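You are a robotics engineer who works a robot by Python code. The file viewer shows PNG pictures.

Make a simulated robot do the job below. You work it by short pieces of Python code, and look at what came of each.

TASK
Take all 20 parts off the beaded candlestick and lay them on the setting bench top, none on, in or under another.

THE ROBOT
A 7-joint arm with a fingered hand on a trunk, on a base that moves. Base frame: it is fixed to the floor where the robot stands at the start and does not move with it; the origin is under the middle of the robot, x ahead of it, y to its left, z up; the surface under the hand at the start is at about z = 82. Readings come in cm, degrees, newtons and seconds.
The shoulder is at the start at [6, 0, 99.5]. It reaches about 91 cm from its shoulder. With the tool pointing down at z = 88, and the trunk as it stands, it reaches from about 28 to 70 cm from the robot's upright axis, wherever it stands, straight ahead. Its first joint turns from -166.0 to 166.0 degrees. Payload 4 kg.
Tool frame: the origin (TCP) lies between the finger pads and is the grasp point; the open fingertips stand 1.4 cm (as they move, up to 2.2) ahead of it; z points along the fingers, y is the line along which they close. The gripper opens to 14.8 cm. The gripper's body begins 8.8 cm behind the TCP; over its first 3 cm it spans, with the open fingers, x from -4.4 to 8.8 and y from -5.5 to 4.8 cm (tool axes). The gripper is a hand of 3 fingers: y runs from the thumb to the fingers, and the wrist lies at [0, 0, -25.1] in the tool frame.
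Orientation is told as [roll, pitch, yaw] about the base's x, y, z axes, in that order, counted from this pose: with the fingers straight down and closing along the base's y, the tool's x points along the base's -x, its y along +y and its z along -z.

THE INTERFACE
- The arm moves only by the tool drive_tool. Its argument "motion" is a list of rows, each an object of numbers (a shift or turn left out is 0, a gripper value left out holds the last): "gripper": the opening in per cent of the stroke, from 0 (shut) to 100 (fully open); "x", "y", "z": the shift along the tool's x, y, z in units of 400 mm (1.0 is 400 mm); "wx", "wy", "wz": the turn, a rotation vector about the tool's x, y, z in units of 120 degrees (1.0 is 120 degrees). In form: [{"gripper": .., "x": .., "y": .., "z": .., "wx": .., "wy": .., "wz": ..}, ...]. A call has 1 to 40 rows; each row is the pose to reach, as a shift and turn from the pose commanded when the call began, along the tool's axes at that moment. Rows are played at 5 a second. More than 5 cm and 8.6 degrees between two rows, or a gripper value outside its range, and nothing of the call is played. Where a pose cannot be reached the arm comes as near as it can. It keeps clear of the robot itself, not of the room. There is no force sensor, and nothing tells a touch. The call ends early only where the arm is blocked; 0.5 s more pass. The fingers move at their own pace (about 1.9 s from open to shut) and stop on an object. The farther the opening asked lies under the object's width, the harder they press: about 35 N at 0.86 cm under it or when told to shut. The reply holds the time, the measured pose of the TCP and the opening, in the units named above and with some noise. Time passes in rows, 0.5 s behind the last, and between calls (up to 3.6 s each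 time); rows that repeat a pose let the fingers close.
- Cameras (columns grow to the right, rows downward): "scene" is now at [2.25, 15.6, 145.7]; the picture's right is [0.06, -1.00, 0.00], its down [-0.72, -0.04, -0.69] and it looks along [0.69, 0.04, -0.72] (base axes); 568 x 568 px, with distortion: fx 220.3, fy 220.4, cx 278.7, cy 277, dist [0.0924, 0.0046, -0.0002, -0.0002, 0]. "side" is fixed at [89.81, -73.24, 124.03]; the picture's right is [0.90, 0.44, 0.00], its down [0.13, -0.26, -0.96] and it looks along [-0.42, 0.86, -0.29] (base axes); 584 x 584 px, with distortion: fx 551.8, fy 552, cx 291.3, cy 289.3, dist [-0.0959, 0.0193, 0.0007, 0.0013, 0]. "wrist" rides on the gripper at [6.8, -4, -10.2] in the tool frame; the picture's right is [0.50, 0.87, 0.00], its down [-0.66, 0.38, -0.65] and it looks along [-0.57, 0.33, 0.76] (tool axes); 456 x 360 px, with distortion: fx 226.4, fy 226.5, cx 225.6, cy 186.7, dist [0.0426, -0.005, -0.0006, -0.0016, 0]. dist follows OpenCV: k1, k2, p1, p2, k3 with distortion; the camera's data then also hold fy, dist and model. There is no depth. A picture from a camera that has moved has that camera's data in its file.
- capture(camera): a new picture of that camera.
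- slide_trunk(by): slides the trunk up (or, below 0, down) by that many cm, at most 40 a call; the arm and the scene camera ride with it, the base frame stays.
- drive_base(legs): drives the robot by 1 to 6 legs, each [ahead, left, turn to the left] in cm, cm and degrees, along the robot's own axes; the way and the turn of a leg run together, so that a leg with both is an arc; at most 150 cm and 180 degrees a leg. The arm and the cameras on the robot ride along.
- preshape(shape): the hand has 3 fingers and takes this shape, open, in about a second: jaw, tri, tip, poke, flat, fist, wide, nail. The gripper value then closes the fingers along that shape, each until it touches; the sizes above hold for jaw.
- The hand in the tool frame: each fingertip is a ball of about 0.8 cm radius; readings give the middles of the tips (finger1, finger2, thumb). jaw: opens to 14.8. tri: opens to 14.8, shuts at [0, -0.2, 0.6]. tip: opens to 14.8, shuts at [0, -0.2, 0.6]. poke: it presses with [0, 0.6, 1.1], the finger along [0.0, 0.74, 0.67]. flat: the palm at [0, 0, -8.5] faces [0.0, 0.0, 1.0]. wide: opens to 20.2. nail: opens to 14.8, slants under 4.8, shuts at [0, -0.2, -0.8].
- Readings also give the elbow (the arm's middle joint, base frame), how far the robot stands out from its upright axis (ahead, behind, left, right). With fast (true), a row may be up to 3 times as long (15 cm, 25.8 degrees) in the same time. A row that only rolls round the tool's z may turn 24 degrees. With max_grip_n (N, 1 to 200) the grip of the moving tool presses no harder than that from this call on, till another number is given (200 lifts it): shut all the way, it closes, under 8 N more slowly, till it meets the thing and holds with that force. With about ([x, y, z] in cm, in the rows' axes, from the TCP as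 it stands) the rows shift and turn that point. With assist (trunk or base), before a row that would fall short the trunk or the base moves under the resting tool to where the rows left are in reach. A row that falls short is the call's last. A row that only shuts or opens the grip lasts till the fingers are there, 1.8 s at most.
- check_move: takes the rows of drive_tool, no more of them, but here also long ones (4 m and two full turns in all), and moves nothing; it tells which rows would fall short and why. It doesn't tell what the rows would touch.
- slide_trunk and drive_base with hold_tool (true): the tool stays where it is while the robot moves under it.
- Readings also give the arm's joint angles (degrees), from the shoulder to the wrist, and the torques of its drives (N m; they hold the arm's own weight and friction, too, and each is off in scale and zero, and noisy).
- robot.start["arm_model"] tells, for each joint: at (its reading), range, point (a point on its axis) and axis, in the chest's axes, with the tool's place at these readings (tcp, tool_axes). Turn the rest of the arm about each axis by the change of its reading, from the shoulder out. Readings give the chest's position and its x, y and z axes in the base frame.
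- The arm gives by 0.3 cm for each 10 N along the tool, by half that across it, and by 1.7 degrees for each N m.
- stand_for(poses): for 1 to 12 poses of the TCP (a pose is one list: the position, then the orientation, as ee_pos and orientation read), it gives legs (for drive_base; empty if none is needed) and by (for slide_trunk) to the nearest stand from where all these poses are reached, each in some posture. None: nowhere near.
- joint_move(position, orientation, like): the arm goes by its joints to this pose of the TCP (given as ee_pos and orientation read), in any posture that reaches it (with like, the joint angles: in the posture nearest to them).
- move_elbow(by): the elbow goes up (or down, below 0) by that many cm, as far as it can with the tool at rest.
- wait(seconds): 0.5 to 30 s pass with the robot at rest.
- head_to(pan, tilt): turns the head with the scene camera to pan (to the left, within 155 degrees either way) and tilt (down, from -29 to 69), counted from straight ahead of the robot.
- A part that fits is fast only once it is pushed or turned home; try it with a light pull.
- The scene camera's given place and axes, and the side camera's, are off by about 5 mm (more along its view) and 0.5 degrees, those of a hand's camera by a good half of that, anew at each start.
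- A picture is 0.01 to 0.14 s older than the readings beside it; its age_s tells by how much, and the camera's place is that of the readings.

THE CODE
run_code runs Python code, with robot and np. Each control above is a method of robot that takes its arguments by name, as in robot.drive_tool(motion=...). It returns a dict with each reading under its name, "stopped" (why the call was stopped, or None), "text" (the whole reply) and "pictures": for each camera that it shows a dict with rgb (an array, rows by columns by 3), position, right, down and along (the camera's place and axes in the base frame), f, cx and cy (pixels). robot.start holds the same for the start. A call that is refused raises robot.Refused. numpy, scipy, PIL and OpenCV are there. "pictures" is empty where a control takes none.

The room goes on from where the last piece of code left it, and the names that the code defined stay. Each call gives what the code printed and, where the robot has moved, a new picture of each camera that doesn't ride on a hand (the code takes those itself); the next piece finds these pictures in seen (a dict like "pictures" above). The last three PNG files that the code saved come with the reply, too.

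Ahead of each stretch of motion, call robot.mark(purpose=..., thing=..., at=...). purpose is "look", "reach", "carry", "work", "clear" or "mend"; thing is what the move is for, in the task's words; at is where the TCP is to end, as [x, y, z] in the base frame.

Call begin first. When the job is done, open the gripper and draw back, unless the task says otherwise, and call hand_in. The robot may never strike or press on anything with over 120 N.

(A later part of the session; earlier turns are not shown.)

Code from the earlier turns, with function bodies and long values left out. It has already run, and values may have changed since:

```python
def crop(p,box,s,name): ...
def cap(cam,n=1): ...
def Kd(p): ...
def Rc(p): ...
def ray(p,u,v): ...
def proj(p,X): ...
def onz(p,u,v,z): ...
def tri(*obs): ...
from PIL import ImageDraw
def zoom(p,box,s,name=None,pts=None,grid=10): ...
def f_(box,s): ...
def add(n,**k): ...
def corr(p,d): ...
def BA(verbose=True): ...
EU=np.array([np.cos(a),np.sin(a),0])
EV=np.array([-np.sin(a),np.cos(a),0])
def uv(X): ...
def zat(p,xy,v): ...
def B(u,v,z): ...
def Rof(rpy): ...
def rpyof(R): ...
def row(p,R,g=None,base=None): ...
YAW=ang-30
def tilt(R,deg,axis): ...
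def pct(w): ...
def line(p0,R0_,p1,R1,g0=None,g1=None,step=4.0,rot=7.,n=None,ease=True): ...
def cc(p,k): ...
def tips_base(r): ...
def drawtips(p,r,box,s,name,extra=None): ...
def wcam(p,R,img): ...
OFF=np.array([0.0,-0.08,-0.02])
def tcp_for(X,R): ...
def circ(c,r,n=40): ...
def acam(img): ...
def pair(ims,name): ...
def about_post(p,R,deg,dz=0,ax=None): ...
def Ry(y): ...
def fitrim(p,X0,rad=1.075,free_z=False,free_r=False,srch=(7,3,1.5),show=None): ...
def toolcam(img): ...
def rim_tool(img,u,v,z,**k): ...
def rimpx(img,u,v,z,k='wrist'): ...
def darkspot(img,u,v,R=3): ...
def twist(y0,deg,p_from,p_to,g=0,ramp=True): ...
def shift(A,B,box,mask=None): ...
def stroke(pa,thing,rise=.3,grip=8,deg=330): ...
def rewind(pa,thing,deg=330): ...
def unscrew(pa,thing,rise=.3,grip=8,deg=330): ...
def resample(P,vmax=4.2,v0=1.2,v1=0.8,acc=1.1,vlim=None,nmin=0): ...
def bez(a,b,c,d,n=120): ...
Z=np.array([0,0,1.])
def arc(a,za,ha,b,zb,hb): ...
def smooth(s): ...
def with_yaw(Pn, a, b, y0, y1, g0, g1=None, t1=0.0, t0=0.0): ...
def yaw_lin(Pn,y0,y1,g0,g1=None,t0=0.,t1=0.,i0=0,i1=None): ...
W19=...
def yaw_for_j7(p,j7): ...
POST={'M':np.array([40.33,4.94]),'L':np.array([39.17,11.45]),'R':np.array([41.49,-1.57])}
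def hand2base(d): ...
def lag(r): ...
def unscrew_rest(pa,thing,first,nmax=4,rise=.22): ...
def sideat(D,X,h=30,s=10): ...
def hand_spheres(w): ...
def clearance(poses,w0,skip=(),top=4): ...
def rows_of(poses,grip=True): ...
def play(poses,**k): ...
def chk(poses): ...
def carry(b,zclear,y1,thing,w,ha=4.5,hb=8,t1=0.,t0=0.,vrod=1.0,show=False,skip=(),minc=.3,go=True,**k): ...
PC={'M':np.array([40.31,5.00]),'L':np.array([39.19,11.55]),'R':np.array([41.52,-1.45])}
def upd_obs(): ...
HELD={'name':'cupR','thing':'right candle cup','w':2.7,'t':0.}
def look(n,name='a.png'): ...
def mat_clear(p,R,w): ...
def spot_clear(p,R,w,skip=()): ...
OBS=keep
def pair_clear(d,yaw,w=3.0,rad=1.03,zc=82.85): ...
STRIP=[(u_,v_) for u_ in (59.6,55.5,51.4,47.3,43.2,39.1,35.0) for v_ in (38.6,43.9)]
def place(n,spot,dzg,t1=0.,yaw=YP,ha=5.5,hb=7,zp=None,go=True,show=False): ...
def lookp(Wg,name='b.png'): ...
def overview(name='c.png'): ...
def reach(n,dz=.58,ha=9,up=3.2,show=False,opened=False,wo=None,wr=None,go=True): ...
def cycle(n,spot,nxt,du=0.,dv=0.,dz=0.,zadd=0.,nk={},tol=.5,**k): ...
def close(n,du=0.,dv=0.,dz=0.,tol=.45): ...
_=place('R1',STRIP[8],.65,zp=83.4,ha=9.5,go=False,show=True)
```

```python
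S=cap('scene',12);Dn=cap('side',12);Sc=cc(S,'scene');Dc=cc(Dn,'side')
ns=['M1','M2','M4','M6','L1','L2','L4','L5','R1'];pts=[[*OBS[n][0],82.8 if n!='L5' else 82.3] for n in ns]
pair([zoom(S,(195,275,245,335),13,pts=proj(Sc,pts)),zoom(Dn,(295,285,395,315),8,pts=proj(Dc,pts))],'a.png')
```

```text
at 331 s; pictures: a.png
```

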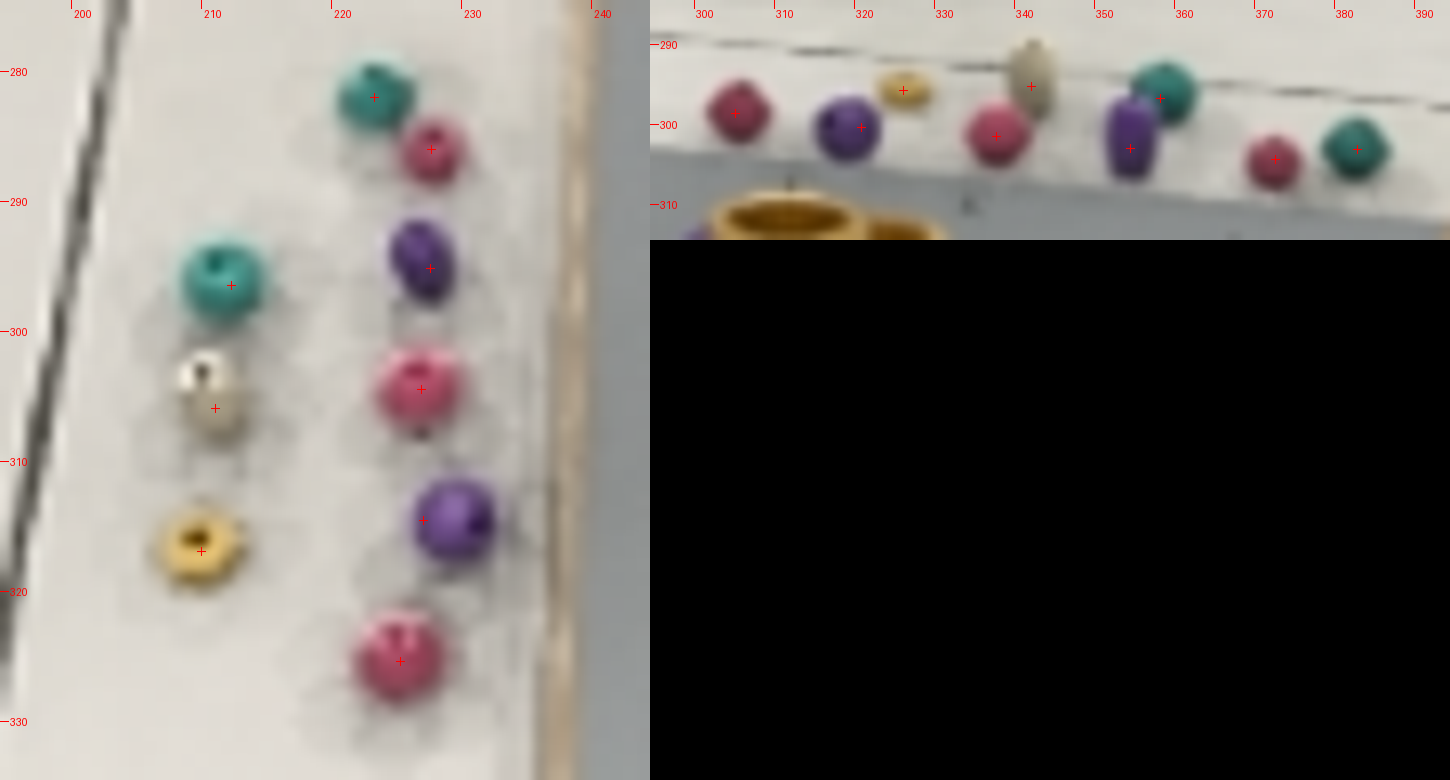

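```python
X,e=tri((Sc,229.6,314.6),(Dc,319.2,300.6));print(uv(X),X[2],e);OBS['L4']=(X[:2],82.9,82.9,1.05)
PC['R']=np.array([41.57,-1.48])
cycle('R2',(42.7,44.0),'R3',du=.13,dv=-.17,zadd=-.05,ha=9.5,nk=dict(dz=.72,wr=3.0))
```

```text
[47.02 37.43] 83.00251556551402 [0.02, 0.02]
t 332.7 pos [41.66, -1.53, 90.8] err [ 0.01  0.02 -0.07] ori [0.1, 0.1, -20.5] w 1.44
held [[1.22, 0.78, 0.53], [-1.22, 0.72, 0.45], [-0.06, -1.43, 0.5]] [-0.57, -9.36, -2.06, -7.39, -0.19, 0.28, 0.08]
zp 83.47
23 rows every row is in reach | max step 4.08 turn 5.2
clear [('L5', 1.49), ('Mrod', 1.7), ('R1', 1.82), ('L4', 2.57)]
t 337.6 pos [34.9, 50.46, 83.63] err [0.05 0.01 0.16] ori [-0.1, -0.1, 57.6] w 1.39
[[1.22, 0.78, 0.53], [-1.22, 0.72, 0.45], [-0.06, -1.43, 0.5]] [-0.94, -13.73, -0.77, -6.08, -0.01, 0.25, 0.09]
moved in hand [-0.37  1.6 ]
24 rows every row is in reach | max step 4.06 turn 4.9
clear [('L5', 1.43), ('Mrod', 1.68), ('R1', 1.8), ('L4', 2.12)]
t 338.9 pos [34.79, 50.39, 83.52] err [-0.06 -0.06  0.05] ori [-0.3, 0.0, 57.4] w 3.04
t 344.2 pos [41.48, -1.39, 89.32] err [-0.09  0.09  0.12] ori [-0.2, 0.1, -20.5] w 3.83
R3 height over centre 0.84 off post (u,v) [-0.03  0.14]
at 344 s; pictures: scene, side, b.png, a.png, c.png
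```

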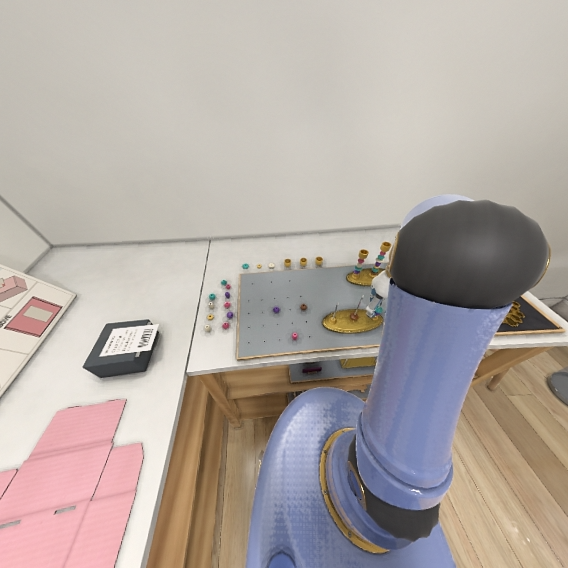

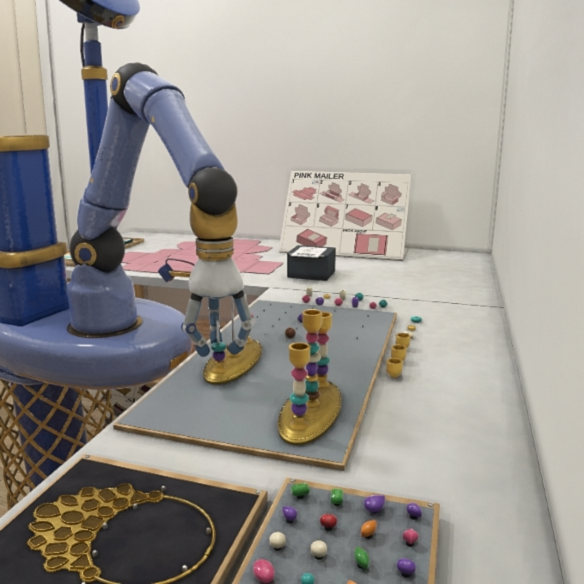

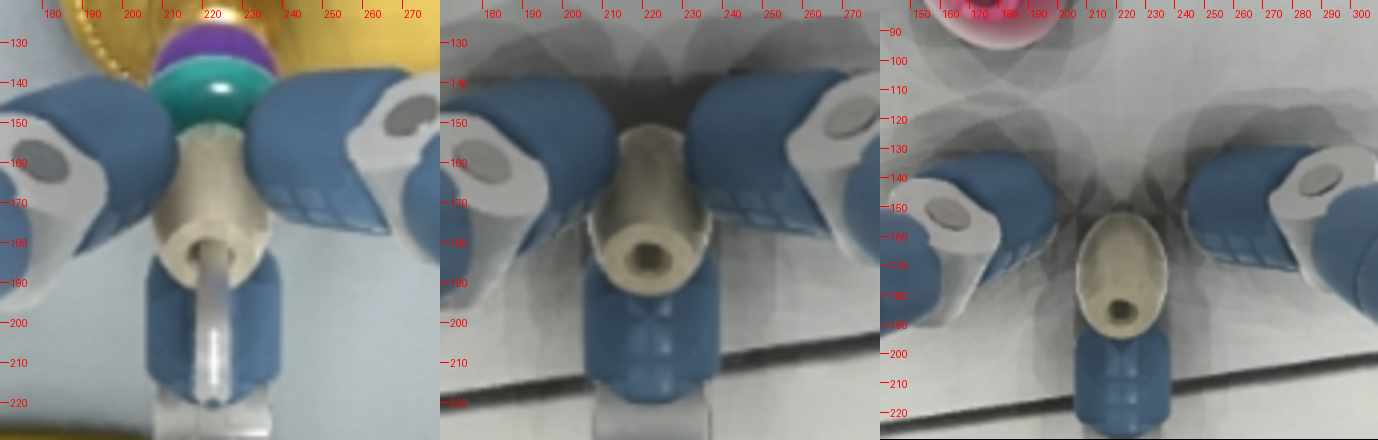

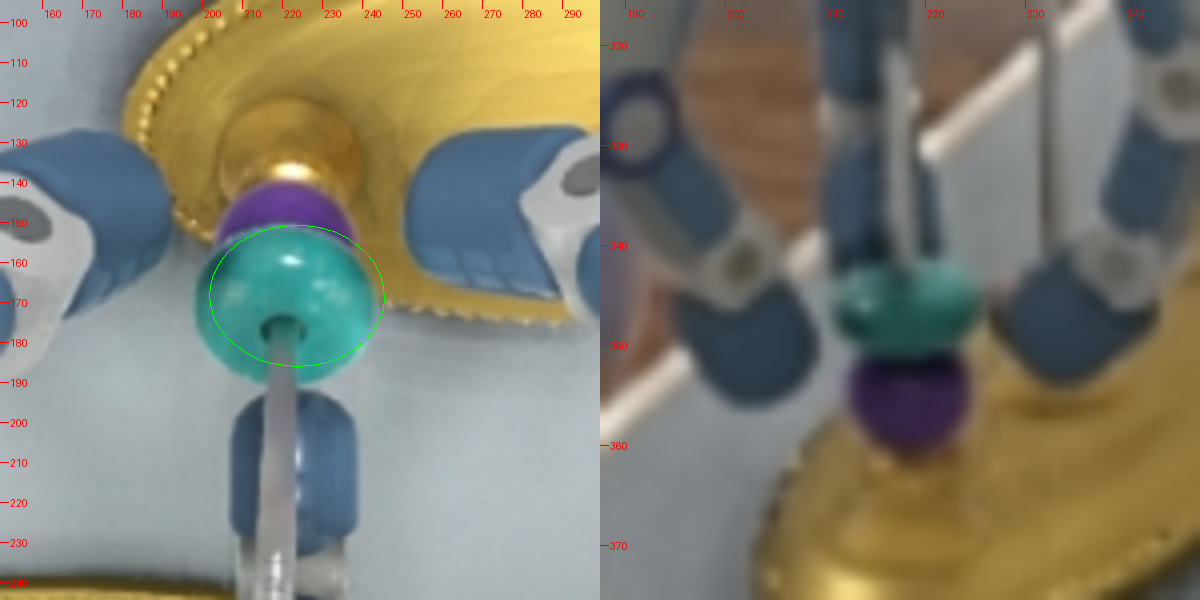

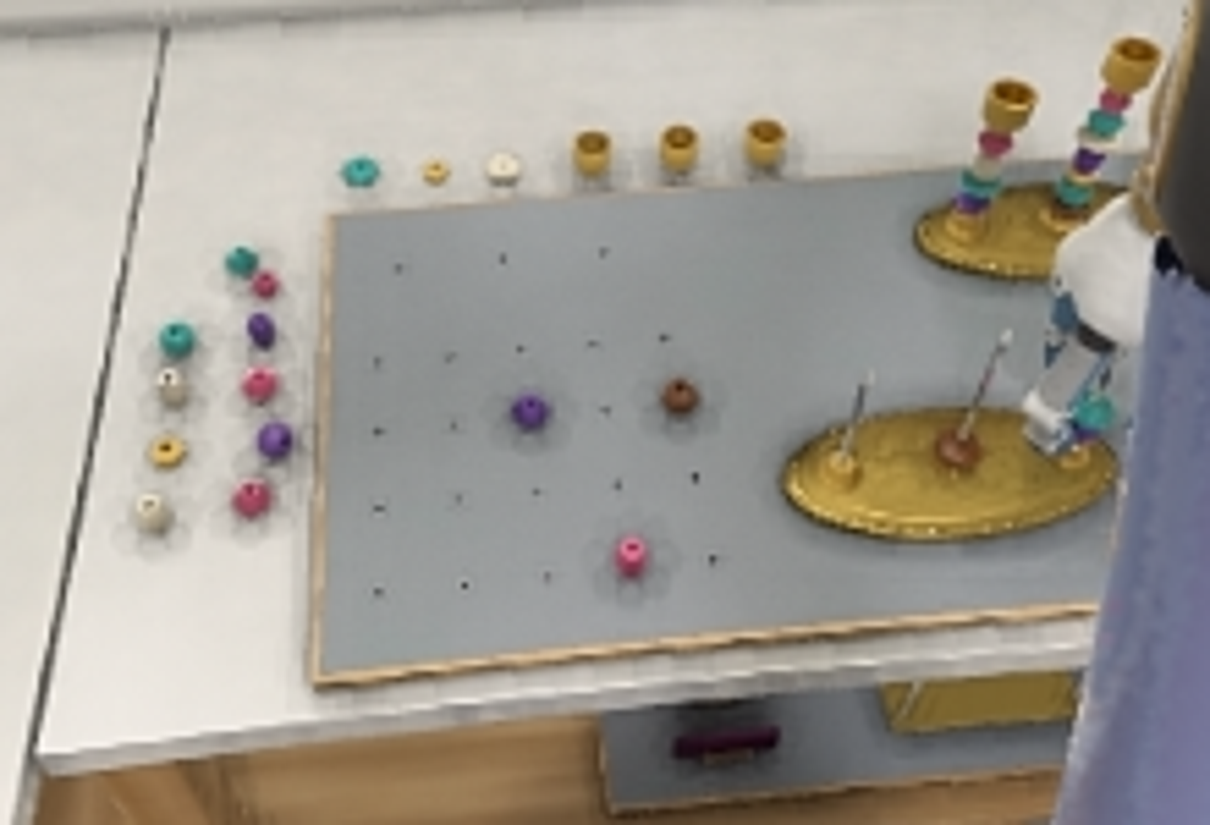

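```python
keep=dict(OBS)
def bestyaw(spot,w,z=83.4):
    o=[(round(min(spot_clear(B(*spot,z),Ry(YAW+y),w),mat_clear(B(*spot,z),Ry(YAW+y),w)),2),y) for y in range(0,120,5)];return sorted(o)[::-1][:4]
print('R3',bestyaw((37.9,44.2),3.6));OBS['R3']=(B(37.9,44.2,0)[:2],82.3,82.3,1.1)
print('R4',bestyaw((38.1,38.9),3.5));OBS['R4']=(B(38.1,38.9,0)[:2],82.85,82.85,1.05)
print('R5',bestyaw((33.9,41.6),3.0))
OBS=keep
def lean(psi,th,gap=210):
    y=YAW+psi-150+gap;ax=np.cross(np.cos(np.radians(psi))*EU+np.sin(np.radians(psi))*EV,Z)
    return tilt(Ry(y),th,ax),y
OBS2={n:OBS[n] for n in ['Lrod','Rrod','L','mcupL','mcupM','sbrown','spink']};OBS2['R']=(POST['R'],84,85,.9);OBS2['L']=(POST['L'],84,84.5,.9)
def lean_clear(R,w):
    m={}
    for dz in np.arange(0,12,.5):
        S=hand_spheres(w);X=np.r_[POST['M'],86.1+dz]+(S[:,:3]-[0,0,.55])@R.T
        for n,(xy,z0,z1,rad) in OBS2.items(): m[n]=min(m.get(n,9),(np.sqrt(((X[:,:2]-xy)**2).sum(1)+(X[:,2]-X[:,2].clip(z0,z1))**2)-rad-S[:,3]).min())
    return [(n,round(float(d),2)) for n,d in sorted(m.items(),key=lambda k:k[1])[:3]]
for psi in list(range(-50,51,10))+[140,150,160,200,210,220]:
    R,y=lean(psi,27);print(psi,round(y,1),uv(R[:,2]),lean_clear(R,3.5))
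```

```text
R3 [(np.float64(2.05), 50), (np.float64(1.81), 55), (np.float64(1.74), 45), (np.float64(1.6), 60)]
R4 [(np.float64(0.5), 70), (np.float64(0.5), 65), (np.float64(0.38), 60), (np.float64(0.28), 55)]
R5 [(np.float64(0.79), 0), (np.float64(0.58), 5), (np.float64(0.5), 115), (np.float64(0.47), 60)]
-50 -10.5 [ 0.29 -0.35] [('Lrod', -0.15), ('Rrod', 2.36), ('L', 2.36)]
-40 -0.5 [ 0.35 -0.29] [('Lrod', 0.55), ('Rrod', 1.76), ('R', 2.37)]
-30 9.5 [ 0.39 -0.23] [('Lrod', 1.18), ('Rrod', 1.2), ('R', 2.13)]
-20 19.5 [ 0.43 -0.16] [('Rrod', 0.49), ('Lrod', 0.99), ('R', 2.05)]
-10 29.5 [ 0.45 -0.08] [('Rrod', -0.08), ('Lrod', 0.66), ('R', 2.14)]
0 39.5 [ 0.45 -0.  ] [('Rrod', -0.02), ('Lrod', 0.15), ('R', 2.4)]
10 49.5 [0.45 0.08] [('Lrod', 0.02), ('Rrod', 0.5), ('L', 2.62)]
20 59.5 [0.43 0.16] [('Lrod', 0.51), ('Rrod', 0.83), ('L', 2.51)]
30 69.5 [0.39 0.23] [('Rrod', 1.04), ('Lrod', 1.25), ('L', 2.56)]
40 79.5 [0.35 0.29] [('Rrod', 0.67), ('Lrod', 1.82), ('L', 2.74)]
50 89.5 [0.29 0.35] [('Rrod', -0.13), ('R', 2.3), ('Lrod', 2.4)]
140 179.5 [-0.35  0.29] [('Rrod', 0.47), ('Lrod', 1.86), ('L', 2.76)]
150 189.5 [-0.39  0.23] [('Rrod', 1.06), ('Lrod', 1.29), ('L', 2.57)]
160 199.5 [-0.43  0.16] [('Lrod', 0.56), ('Rrod', 0.87), ('L', 2.51)]
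200 239.5 [-0.43 -0.16] [('Rrod', 0.37), ('Lrod', 0.98), ('R', 2.05)]
210 249.5 [-0.39 -0.23] [('Rrod', 1.1), ('Lrod', 1.18), ('R', 2.1)]
220 259.5 [-0.35 -0.29] [('Lrod', 0.71), ('Rrod', 1.68), ('R', 2.33)]
at 344 s; pictures: none, as the robot has not moved
```

```python
keep=dict(OBS);OBS['R3']=(B(36.0,44.3,0)[:2],82.3,82.3,1.1)
print('R4',bestyaw((38.3,38.9),3.5));OBS['R4']=(B(38.3,38.9,0)[:2],82.85,82.85,1.05)
print('R5',bestyaw((33.9,39.5),3.0));OBS=keep
cycle('R3',(36.0,44.3),'R4',du=.05,dv=-.12,zadd=.05,ha=9.5,tol=.6,yaw=YAW+55,nk=dict(dz=.75))
```

```text
R4 [(np.float64(0.96), 80), (np.float64(0.79), 75), (np.float64(0.65), 85), (np.float64(0.63), 70)]
R5 [(np.float64(0.58), 40), (np.float64(0.55), 35), (np.float64(0.54), 30), (np.float64(0.53), 45)]
t 345.7 pos [41.56, -1.48, 89.17] err [-0.08  0.11 -0.03] ori [-0.2, 0.1, -20.5] w 2.32
held [[1.63, 0.81, 0.49], [-1.62, 0.92, 0.56], [-0.02, -1.93, 0.55]] [-0.49, -9.38, -2.13, -7.11, -0.14, 0.32, 0.08]
zp 83.4
24 rows every row is in reach | max step 4.03 turn 3.7
clear [('Mrod', 1.69), ('M', 3.5), ('R2', 3.81), ('R1', 3.89)]
t 350.6 pos [28.21, 49.72, 83.5] err [0.02 0.08 0.1 ] ori [0.1, 0.2, 34.3] w 2.32
[[1.63, 0.81, 0.49], [-1.62, 0.92, 0.56], [-0.02, -1.93, 0.55]] [-0.08, -13.41, -0.87, -6.21, -0.18, 0.36, 0.02]
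moved in hand [-0.71  0.64]
24 rows every row is in reach | max step 4.2 turn 3.7
clear [('Mrod', 1.65), ('M', 2.07), ('R1', 3.64), ('R2', 3.85)]
t 351.8 pos [28.24, 49.69, 83.51] err [0.05 0.05 0.11] ori [0.2, 0.2, 34.3] w 3.48
t 357.0 pos [41.44, -1.55, 87.81] err [-0.13 -0.07  0.09] ori [-0.1, 0.0, -20.3] w 3.19
R4 height over centre 0.84 off post (u,v) [-0.09 -0.01]
at 357 s; pictures: scene, side, b.png, a.png, c.png
```

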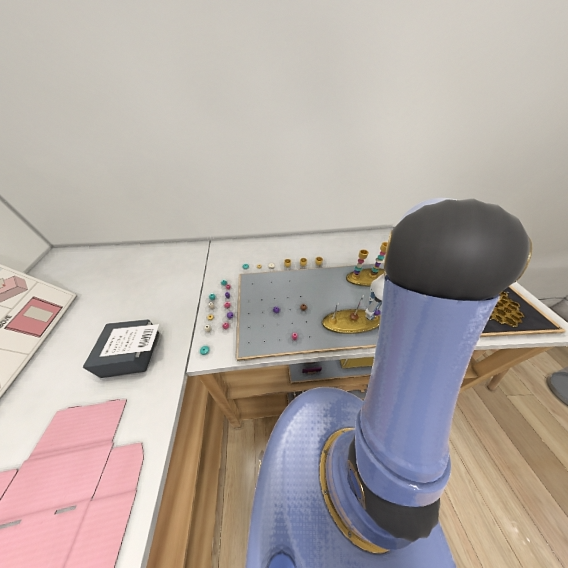

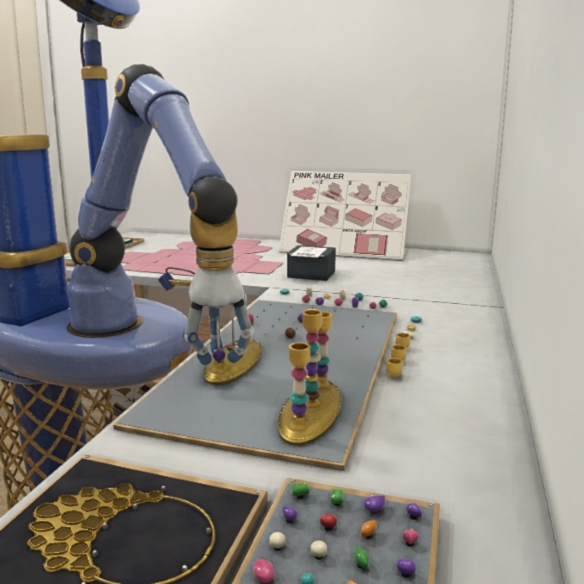

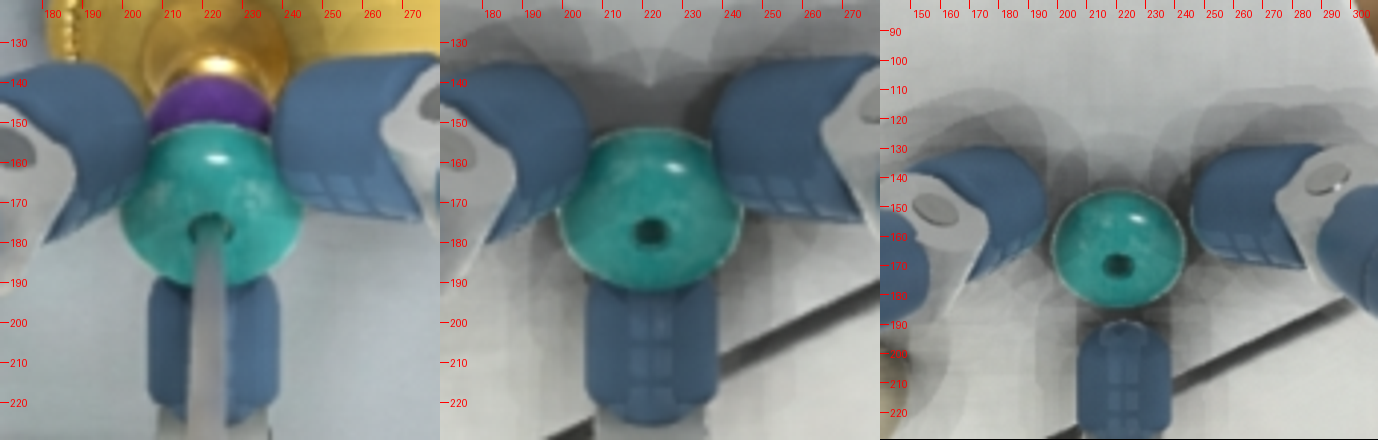

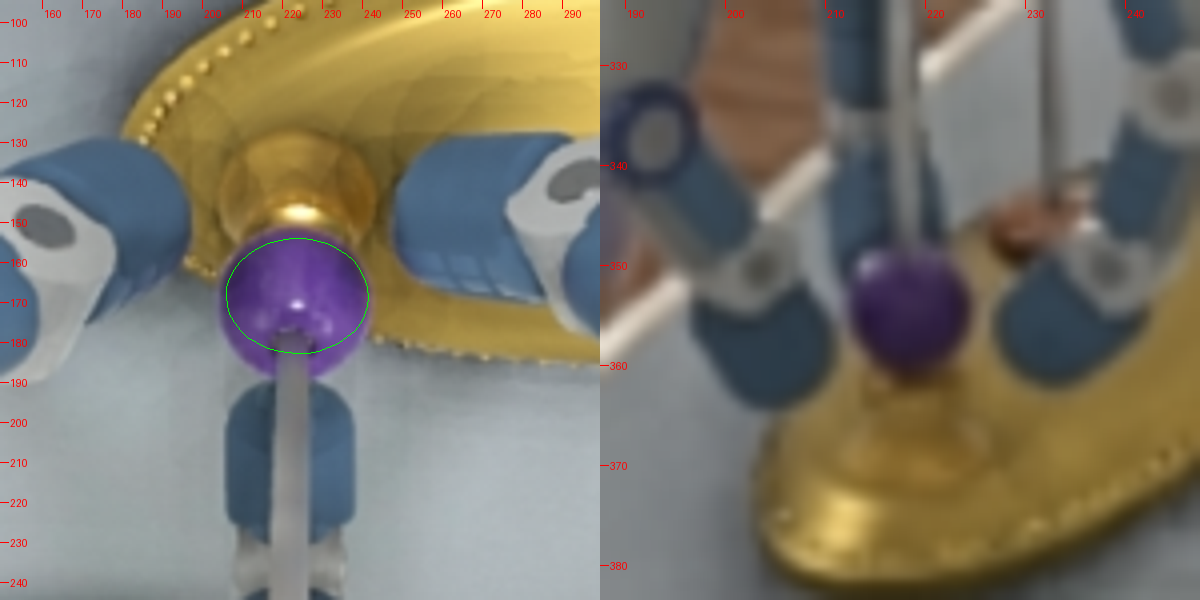

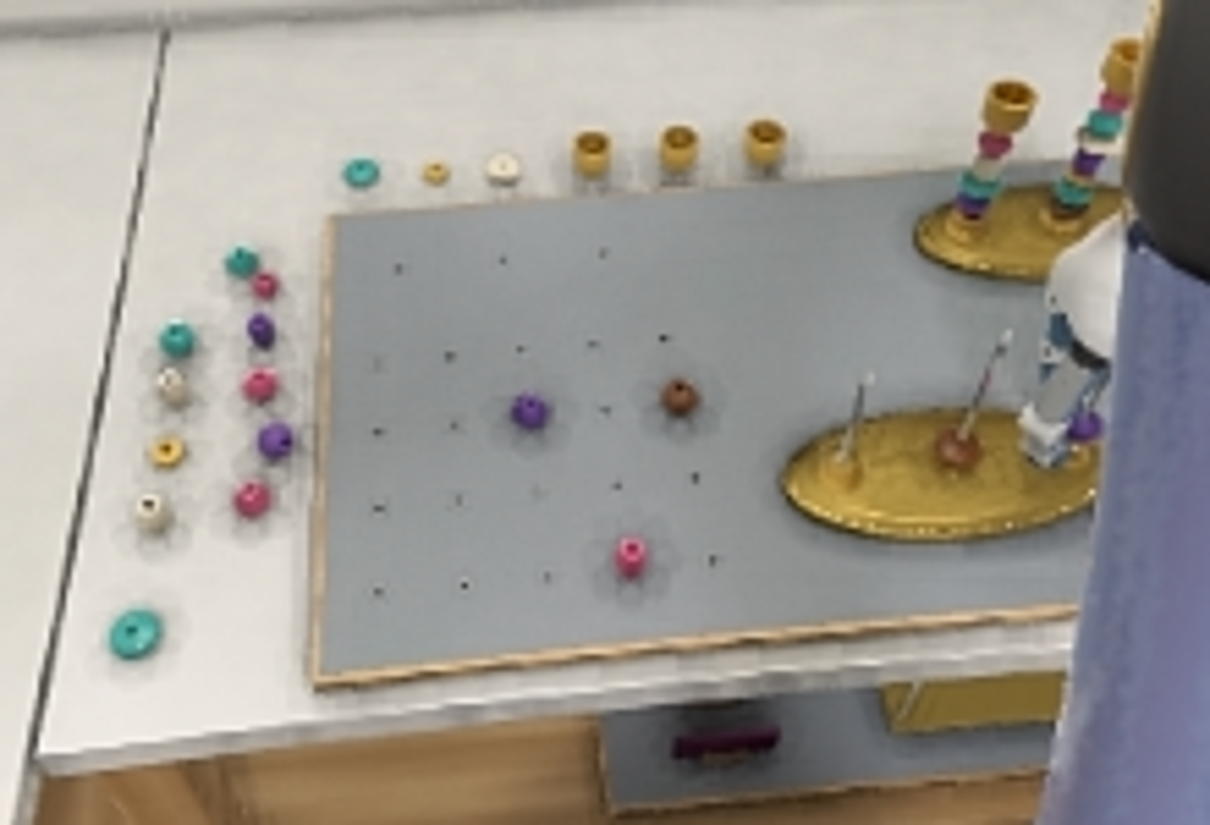

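```python
cycle('R4',(38.3,38.9),'R5',zadd=.02,ha=9.5,yaw=YAW+79,nk=dict(dz=.72,wr=3.45))
```

```text
t 359.0 pos [41.45, -1.54, 87.83] err [-0.12 -0.06  0.11] ori [-0.1, 0.0, -20.4] w 1.78
held [[1.4, 0.88, 0.6], [-1.53, 0.9, 0.49], [0.01, -1.5, 0.63]] [-0.66, -9.58, -2.24, -7.24, -0.05, 0.27, 0.06]
zp 83.52
24 rows every row is in reach | max step 4.02 turn 5.6
clear [('R1', 1.16), ('Mrod', 1.68), ('R3', 1.96), ('R2', 2.21)]
t 364.3 pos [31.3, 44.76, 83.5] err [-0.05  0.07 -0.02] ori [0.2, 0.0, 58.6] w 1.81
[[1.47, 0.74, 0.51], [-1.48, 0.8, 0.51], [0.01, -1.5, 0.63]] [-0.49, -13.12, -0.99, -7.02, -0.18, 0.36, 0.11]
moved in hand [0.29 1.44]
24 rows every row is in reach | max step 4.08 turn 5.6
clear [('R1', 1.12), ('Mrod', 1.38), ('M', 1.46), ('R3', 1.87)]
t 365.5 pos [31.3, 44.78, 83.47] err [-0.05  0.09 -0.05] ori [0.2, 0.0, 58.6] w 3.46
t 370.6 pos [41.43, -1.37, 86.45] err [-0.14  0.11  0.08] ori [-0.2, 0.0, -20.5] w 3.04
R5 height over centre 0.8 off post (u,v) [-0.07  0.16]
at 371 s; pictures: scene, side, b.png, a.png, c.png
```

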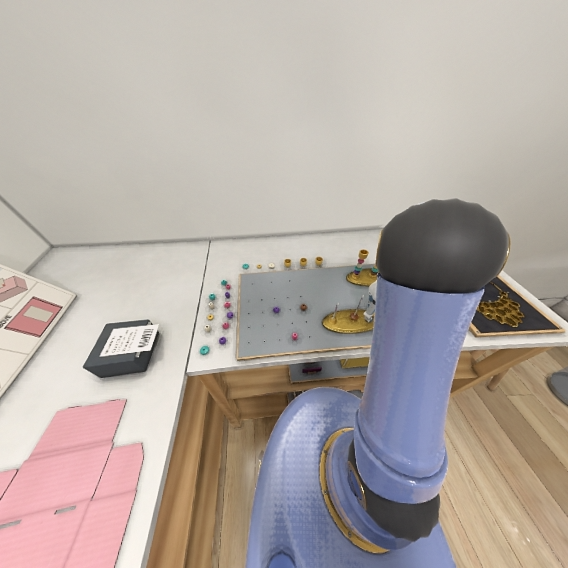

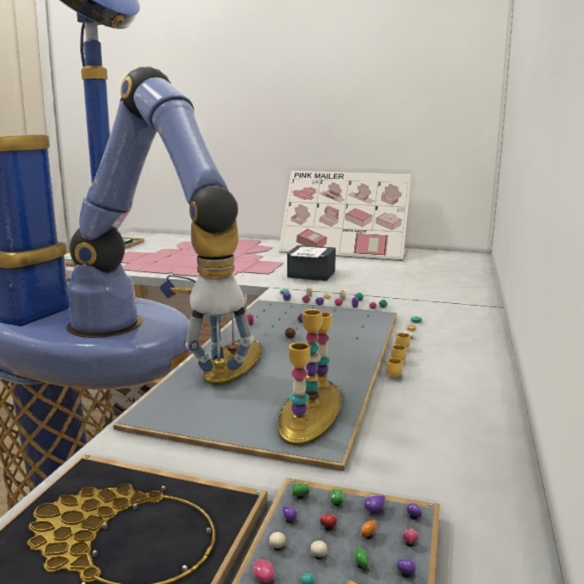

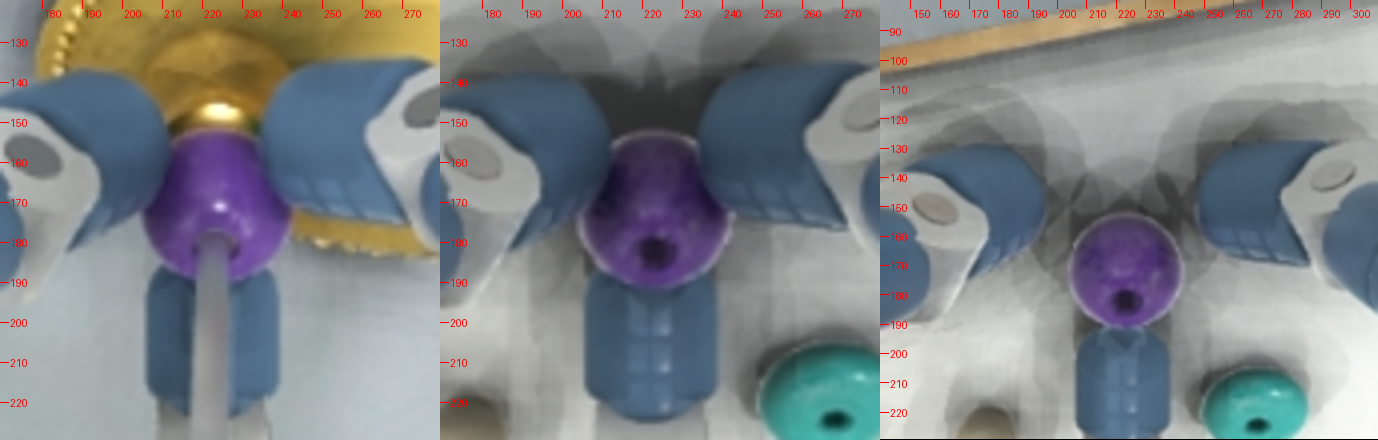

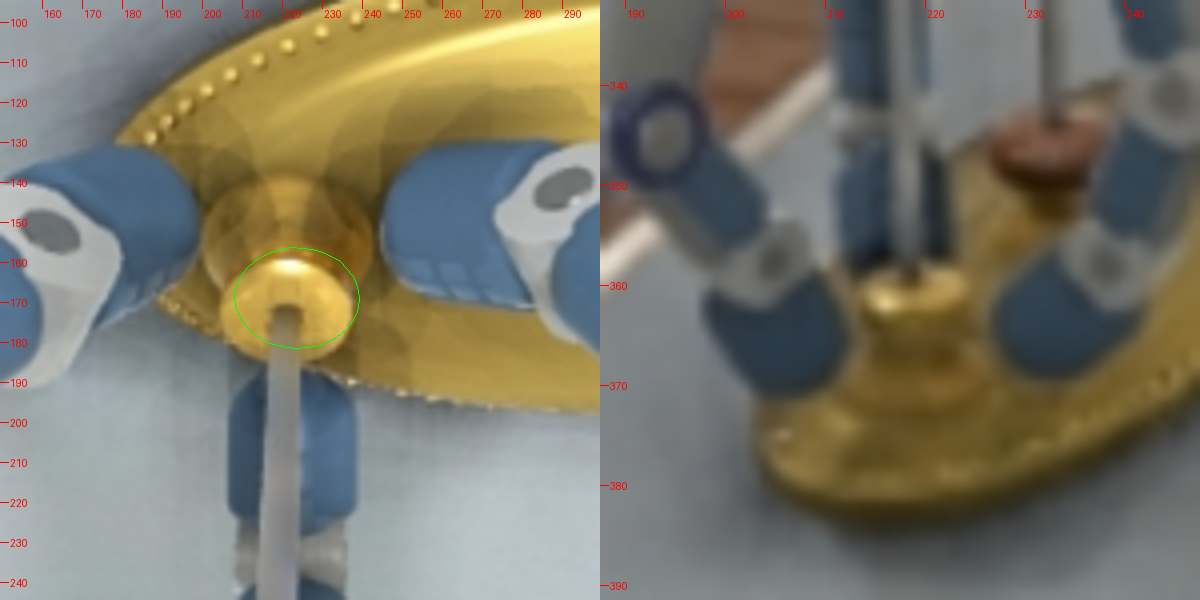

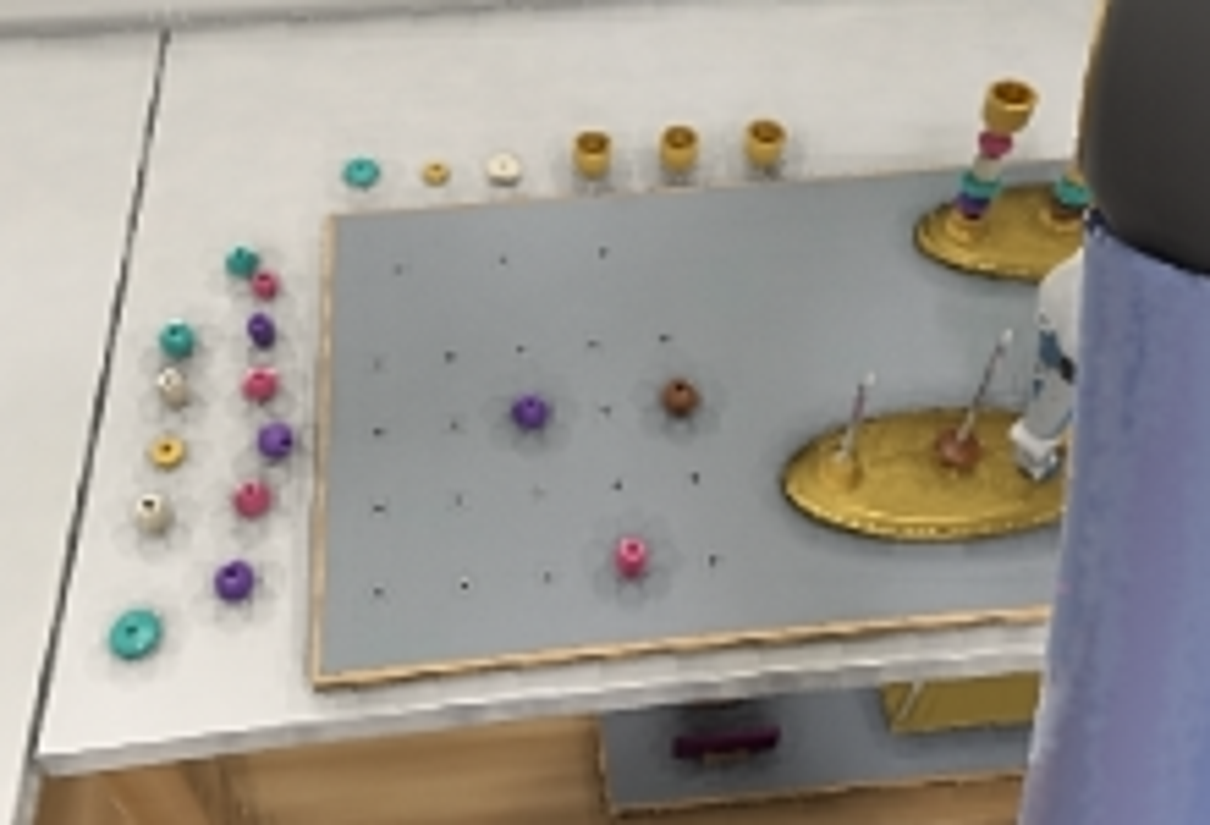

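```python
S=cap('scene',8);Sc=cc(S,'scene')
for n,px,z in [('R4',(234,580),82.85),('R3',(135,634),82.45),('R1',(252,498),82.85)]:
    X=onz(Sc,180+px[0]/5.5-.5,235+px[1]/5.5-.5,z);print(n,uv(X))
o=[]
for u_ in (33.4,33.8):
    for v_ in np.arange(38.4,41.1,.4):
        for y in range(0,120,5):
            p=B(u_,v_,83.4);R=Ry(YAW+y);o.append((round(min(spot_clear(p,R,3.0),mat_clear(p,R,3.0)+.5),2),round(mat_clear(p,R,3.0),2),u_,round(v_,1),y))
for x in sorted(o)[::-1][:8]: print([float(k) for k in x])
```

```text
R4 [38.29 39.21]
R3 [36.03 44.24]
R1 [43.34 38.59]
[1.3, 0.97, 33.4, 38.4, 85.0]
[1.17, 0.86, 33.4, 40.0, 25.0]
[1.11, 0.77, 33.4, 38.4, 80.0]
[1.1, 0.6, 33.4, 39.6, 30.0]
[1.09, 1.2, 33.4, 40.4, 20.0]
[1.07, 0.61, 33.8, 39.6, 35.0]
[1.05, 0.97, 33.8, 38.4, 85.0]
[1.04, 1.59, 33.8, 40.8, 15.0]
at 371 s; pictures: none, as the robot has not moved
```

```python
OBS['R4']=(B(38.3,39.15,0)[:2],82.85,82.85,1.05)
cycle('R5',(33.8,39.7),None,du=.04,dv=-.1,zadd=.03,ha=9.5,yaw=YAW+33)
D30=cap('side',24);Dc=cc(D30,'side')
box=(210,325,260,365);im=zoom(D30,box,20);d=ImageDraw.Draw(im)
for z,rad,col in [(85.77,1.22,(255,0,0)),(84.2,1.15,(0,255,0)),(84.5,1.1,(0,255,255))]:
    q=proj(Dc,circ([*POST['M'],z],rad));d.line([((u-box[0]+.5)*20,(v-box[1]+.5)*20) for u,v in q],fill=col)
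im.save('a.png')
zoom(W19,(0,0,10,10),1)
zoom(HELD['Wg'],(0,0,456,360),2.4,'c.png',grid=20)
```

```text
t 372.2 pos [41.56, -1.54, 86.41] err [-0.07  0.03  0.04] ori [-0.2, 0.0, -20.5] w 1.56
held [[1.28, 0.64, 0.57], [-1.2, 0.64, 0.65], [-0.02, -1.43, 0.51]] [-0.33, -9.64, -2.67, -6.17, -0.39, 0.4, 0.06]
zp 83.38
24 rows every row is in reach | max step 4.14 turn 2.4
clear [('R4', 0.98), ('R3', 1.26), ('Mrod', 1.5), ('M', 1.97)]
t 377.5 pos [26.84, 44.84, 83.43] err [0.06 0.1  0.05] ori [0.0, 0.0, 12.2] w 1.56
[[1.19, 0.67, 0.54], [-1.2, 0.55, 0.6], [-0.02, -1.43, 0.51]] [-0.7, -10.6, -1.04, -5.12, 0.03, 0.42, 0.06]
moved in hand [-0.03  0.03]
at 377 s; pictures: scene, side, b.png, a.png, c.png
```

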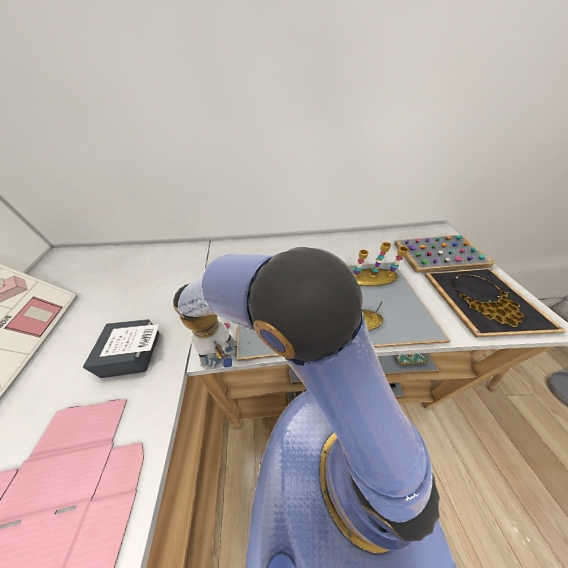

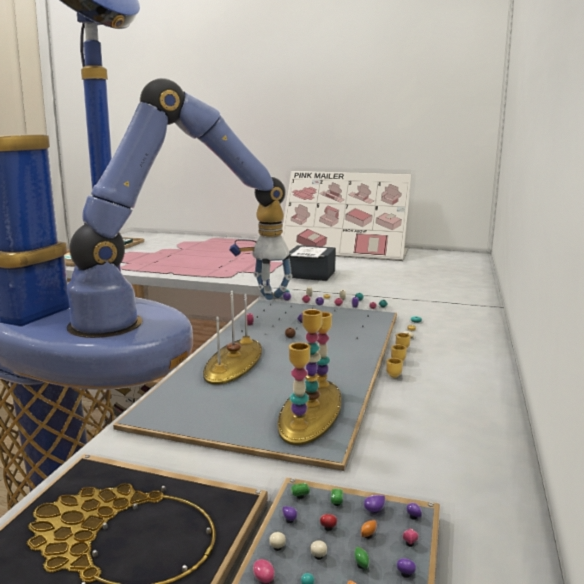

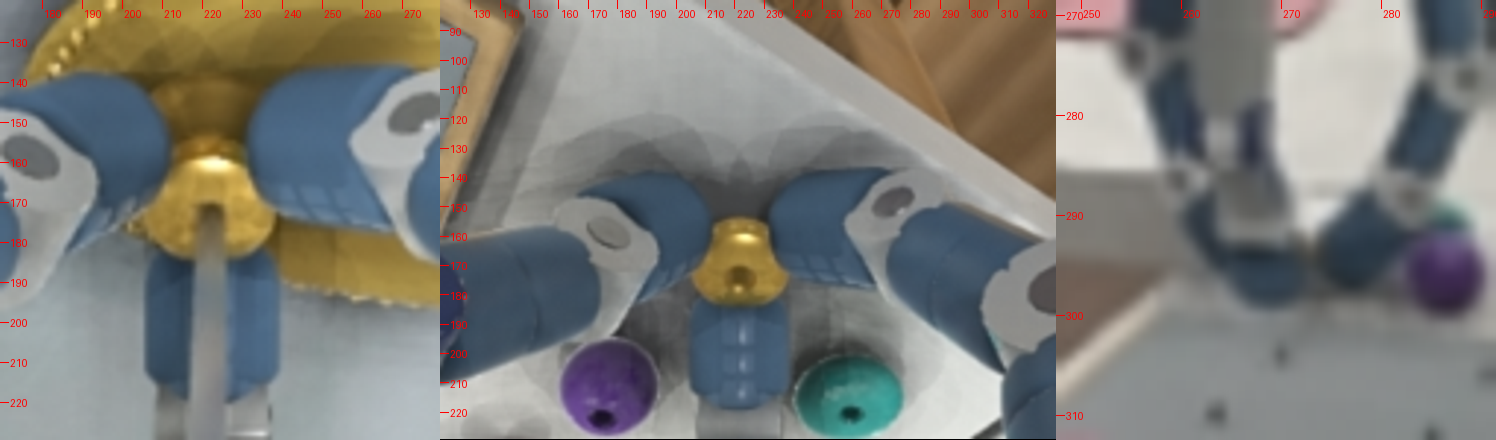

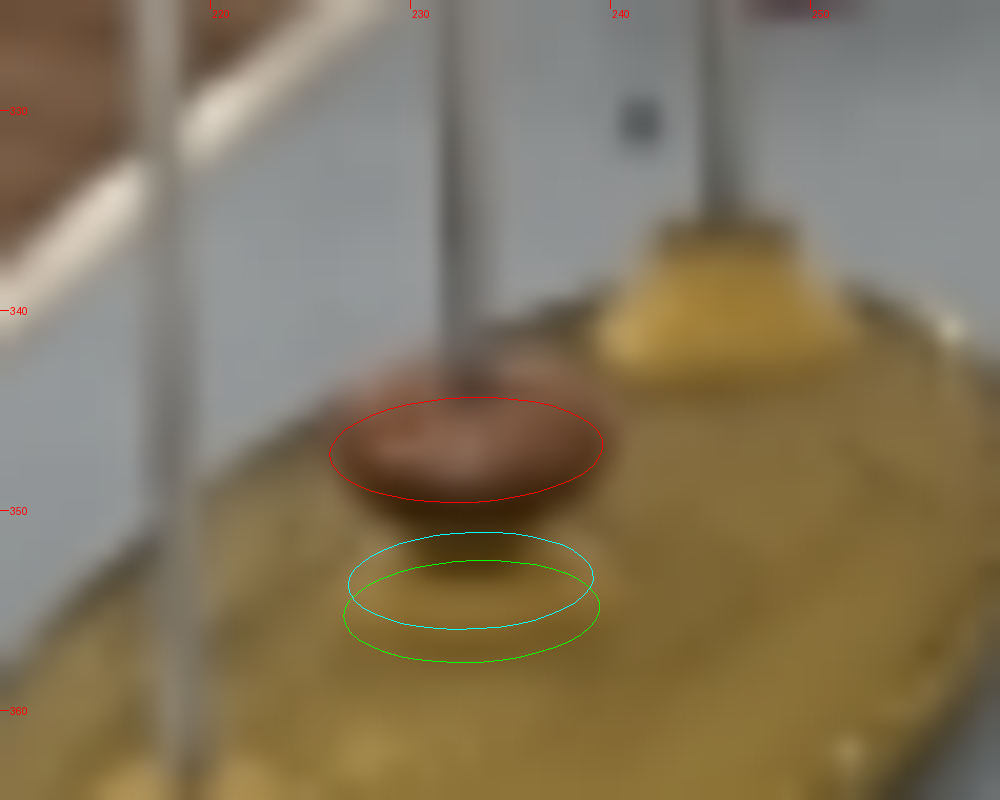

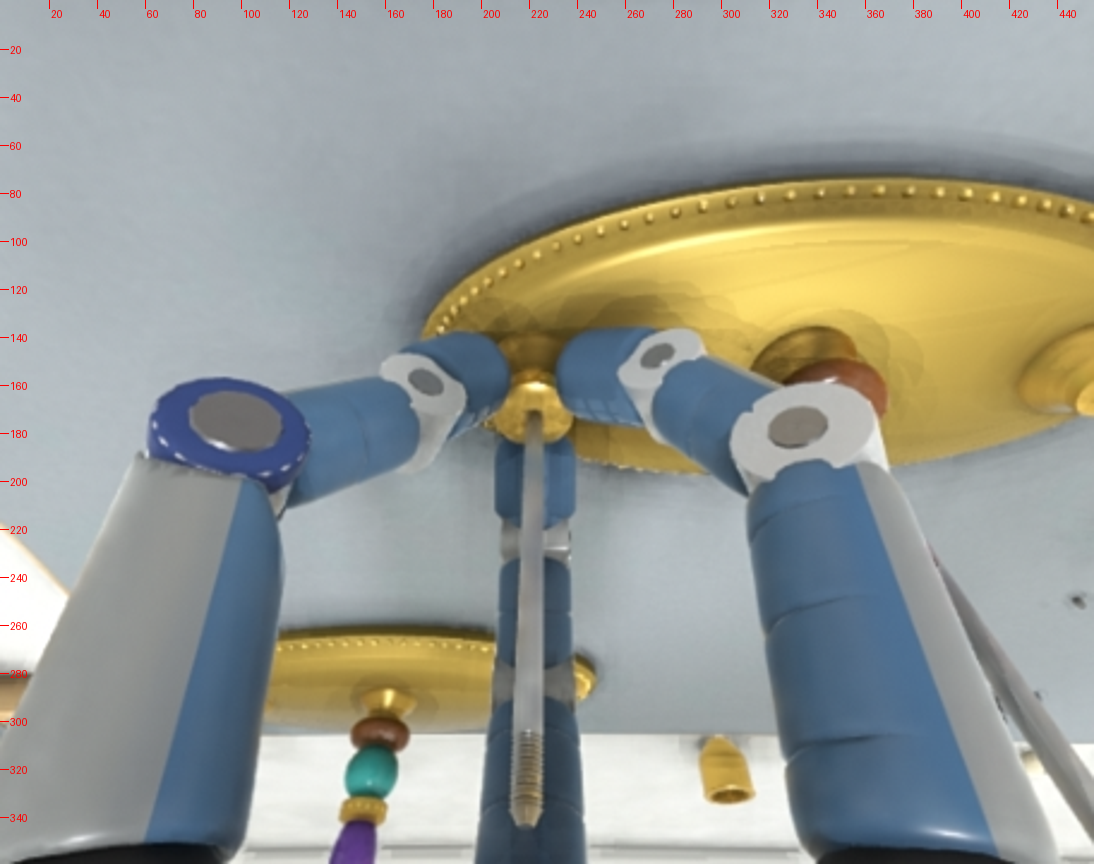

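```python
import inspect
print(OFF)
S=overview('c.png');Wn=cap('wrist',4);Dn=cap('side',6)
zoom(Wn,(0,0,456,360),2,'a.png',grid=0);sideat(Dn,[*POST['M'],88],50,9).save('b.png')
```

```text
[ 0.   -0.08 -0.02]
at 377 s; pictures: c.png, a.png, b.png
```

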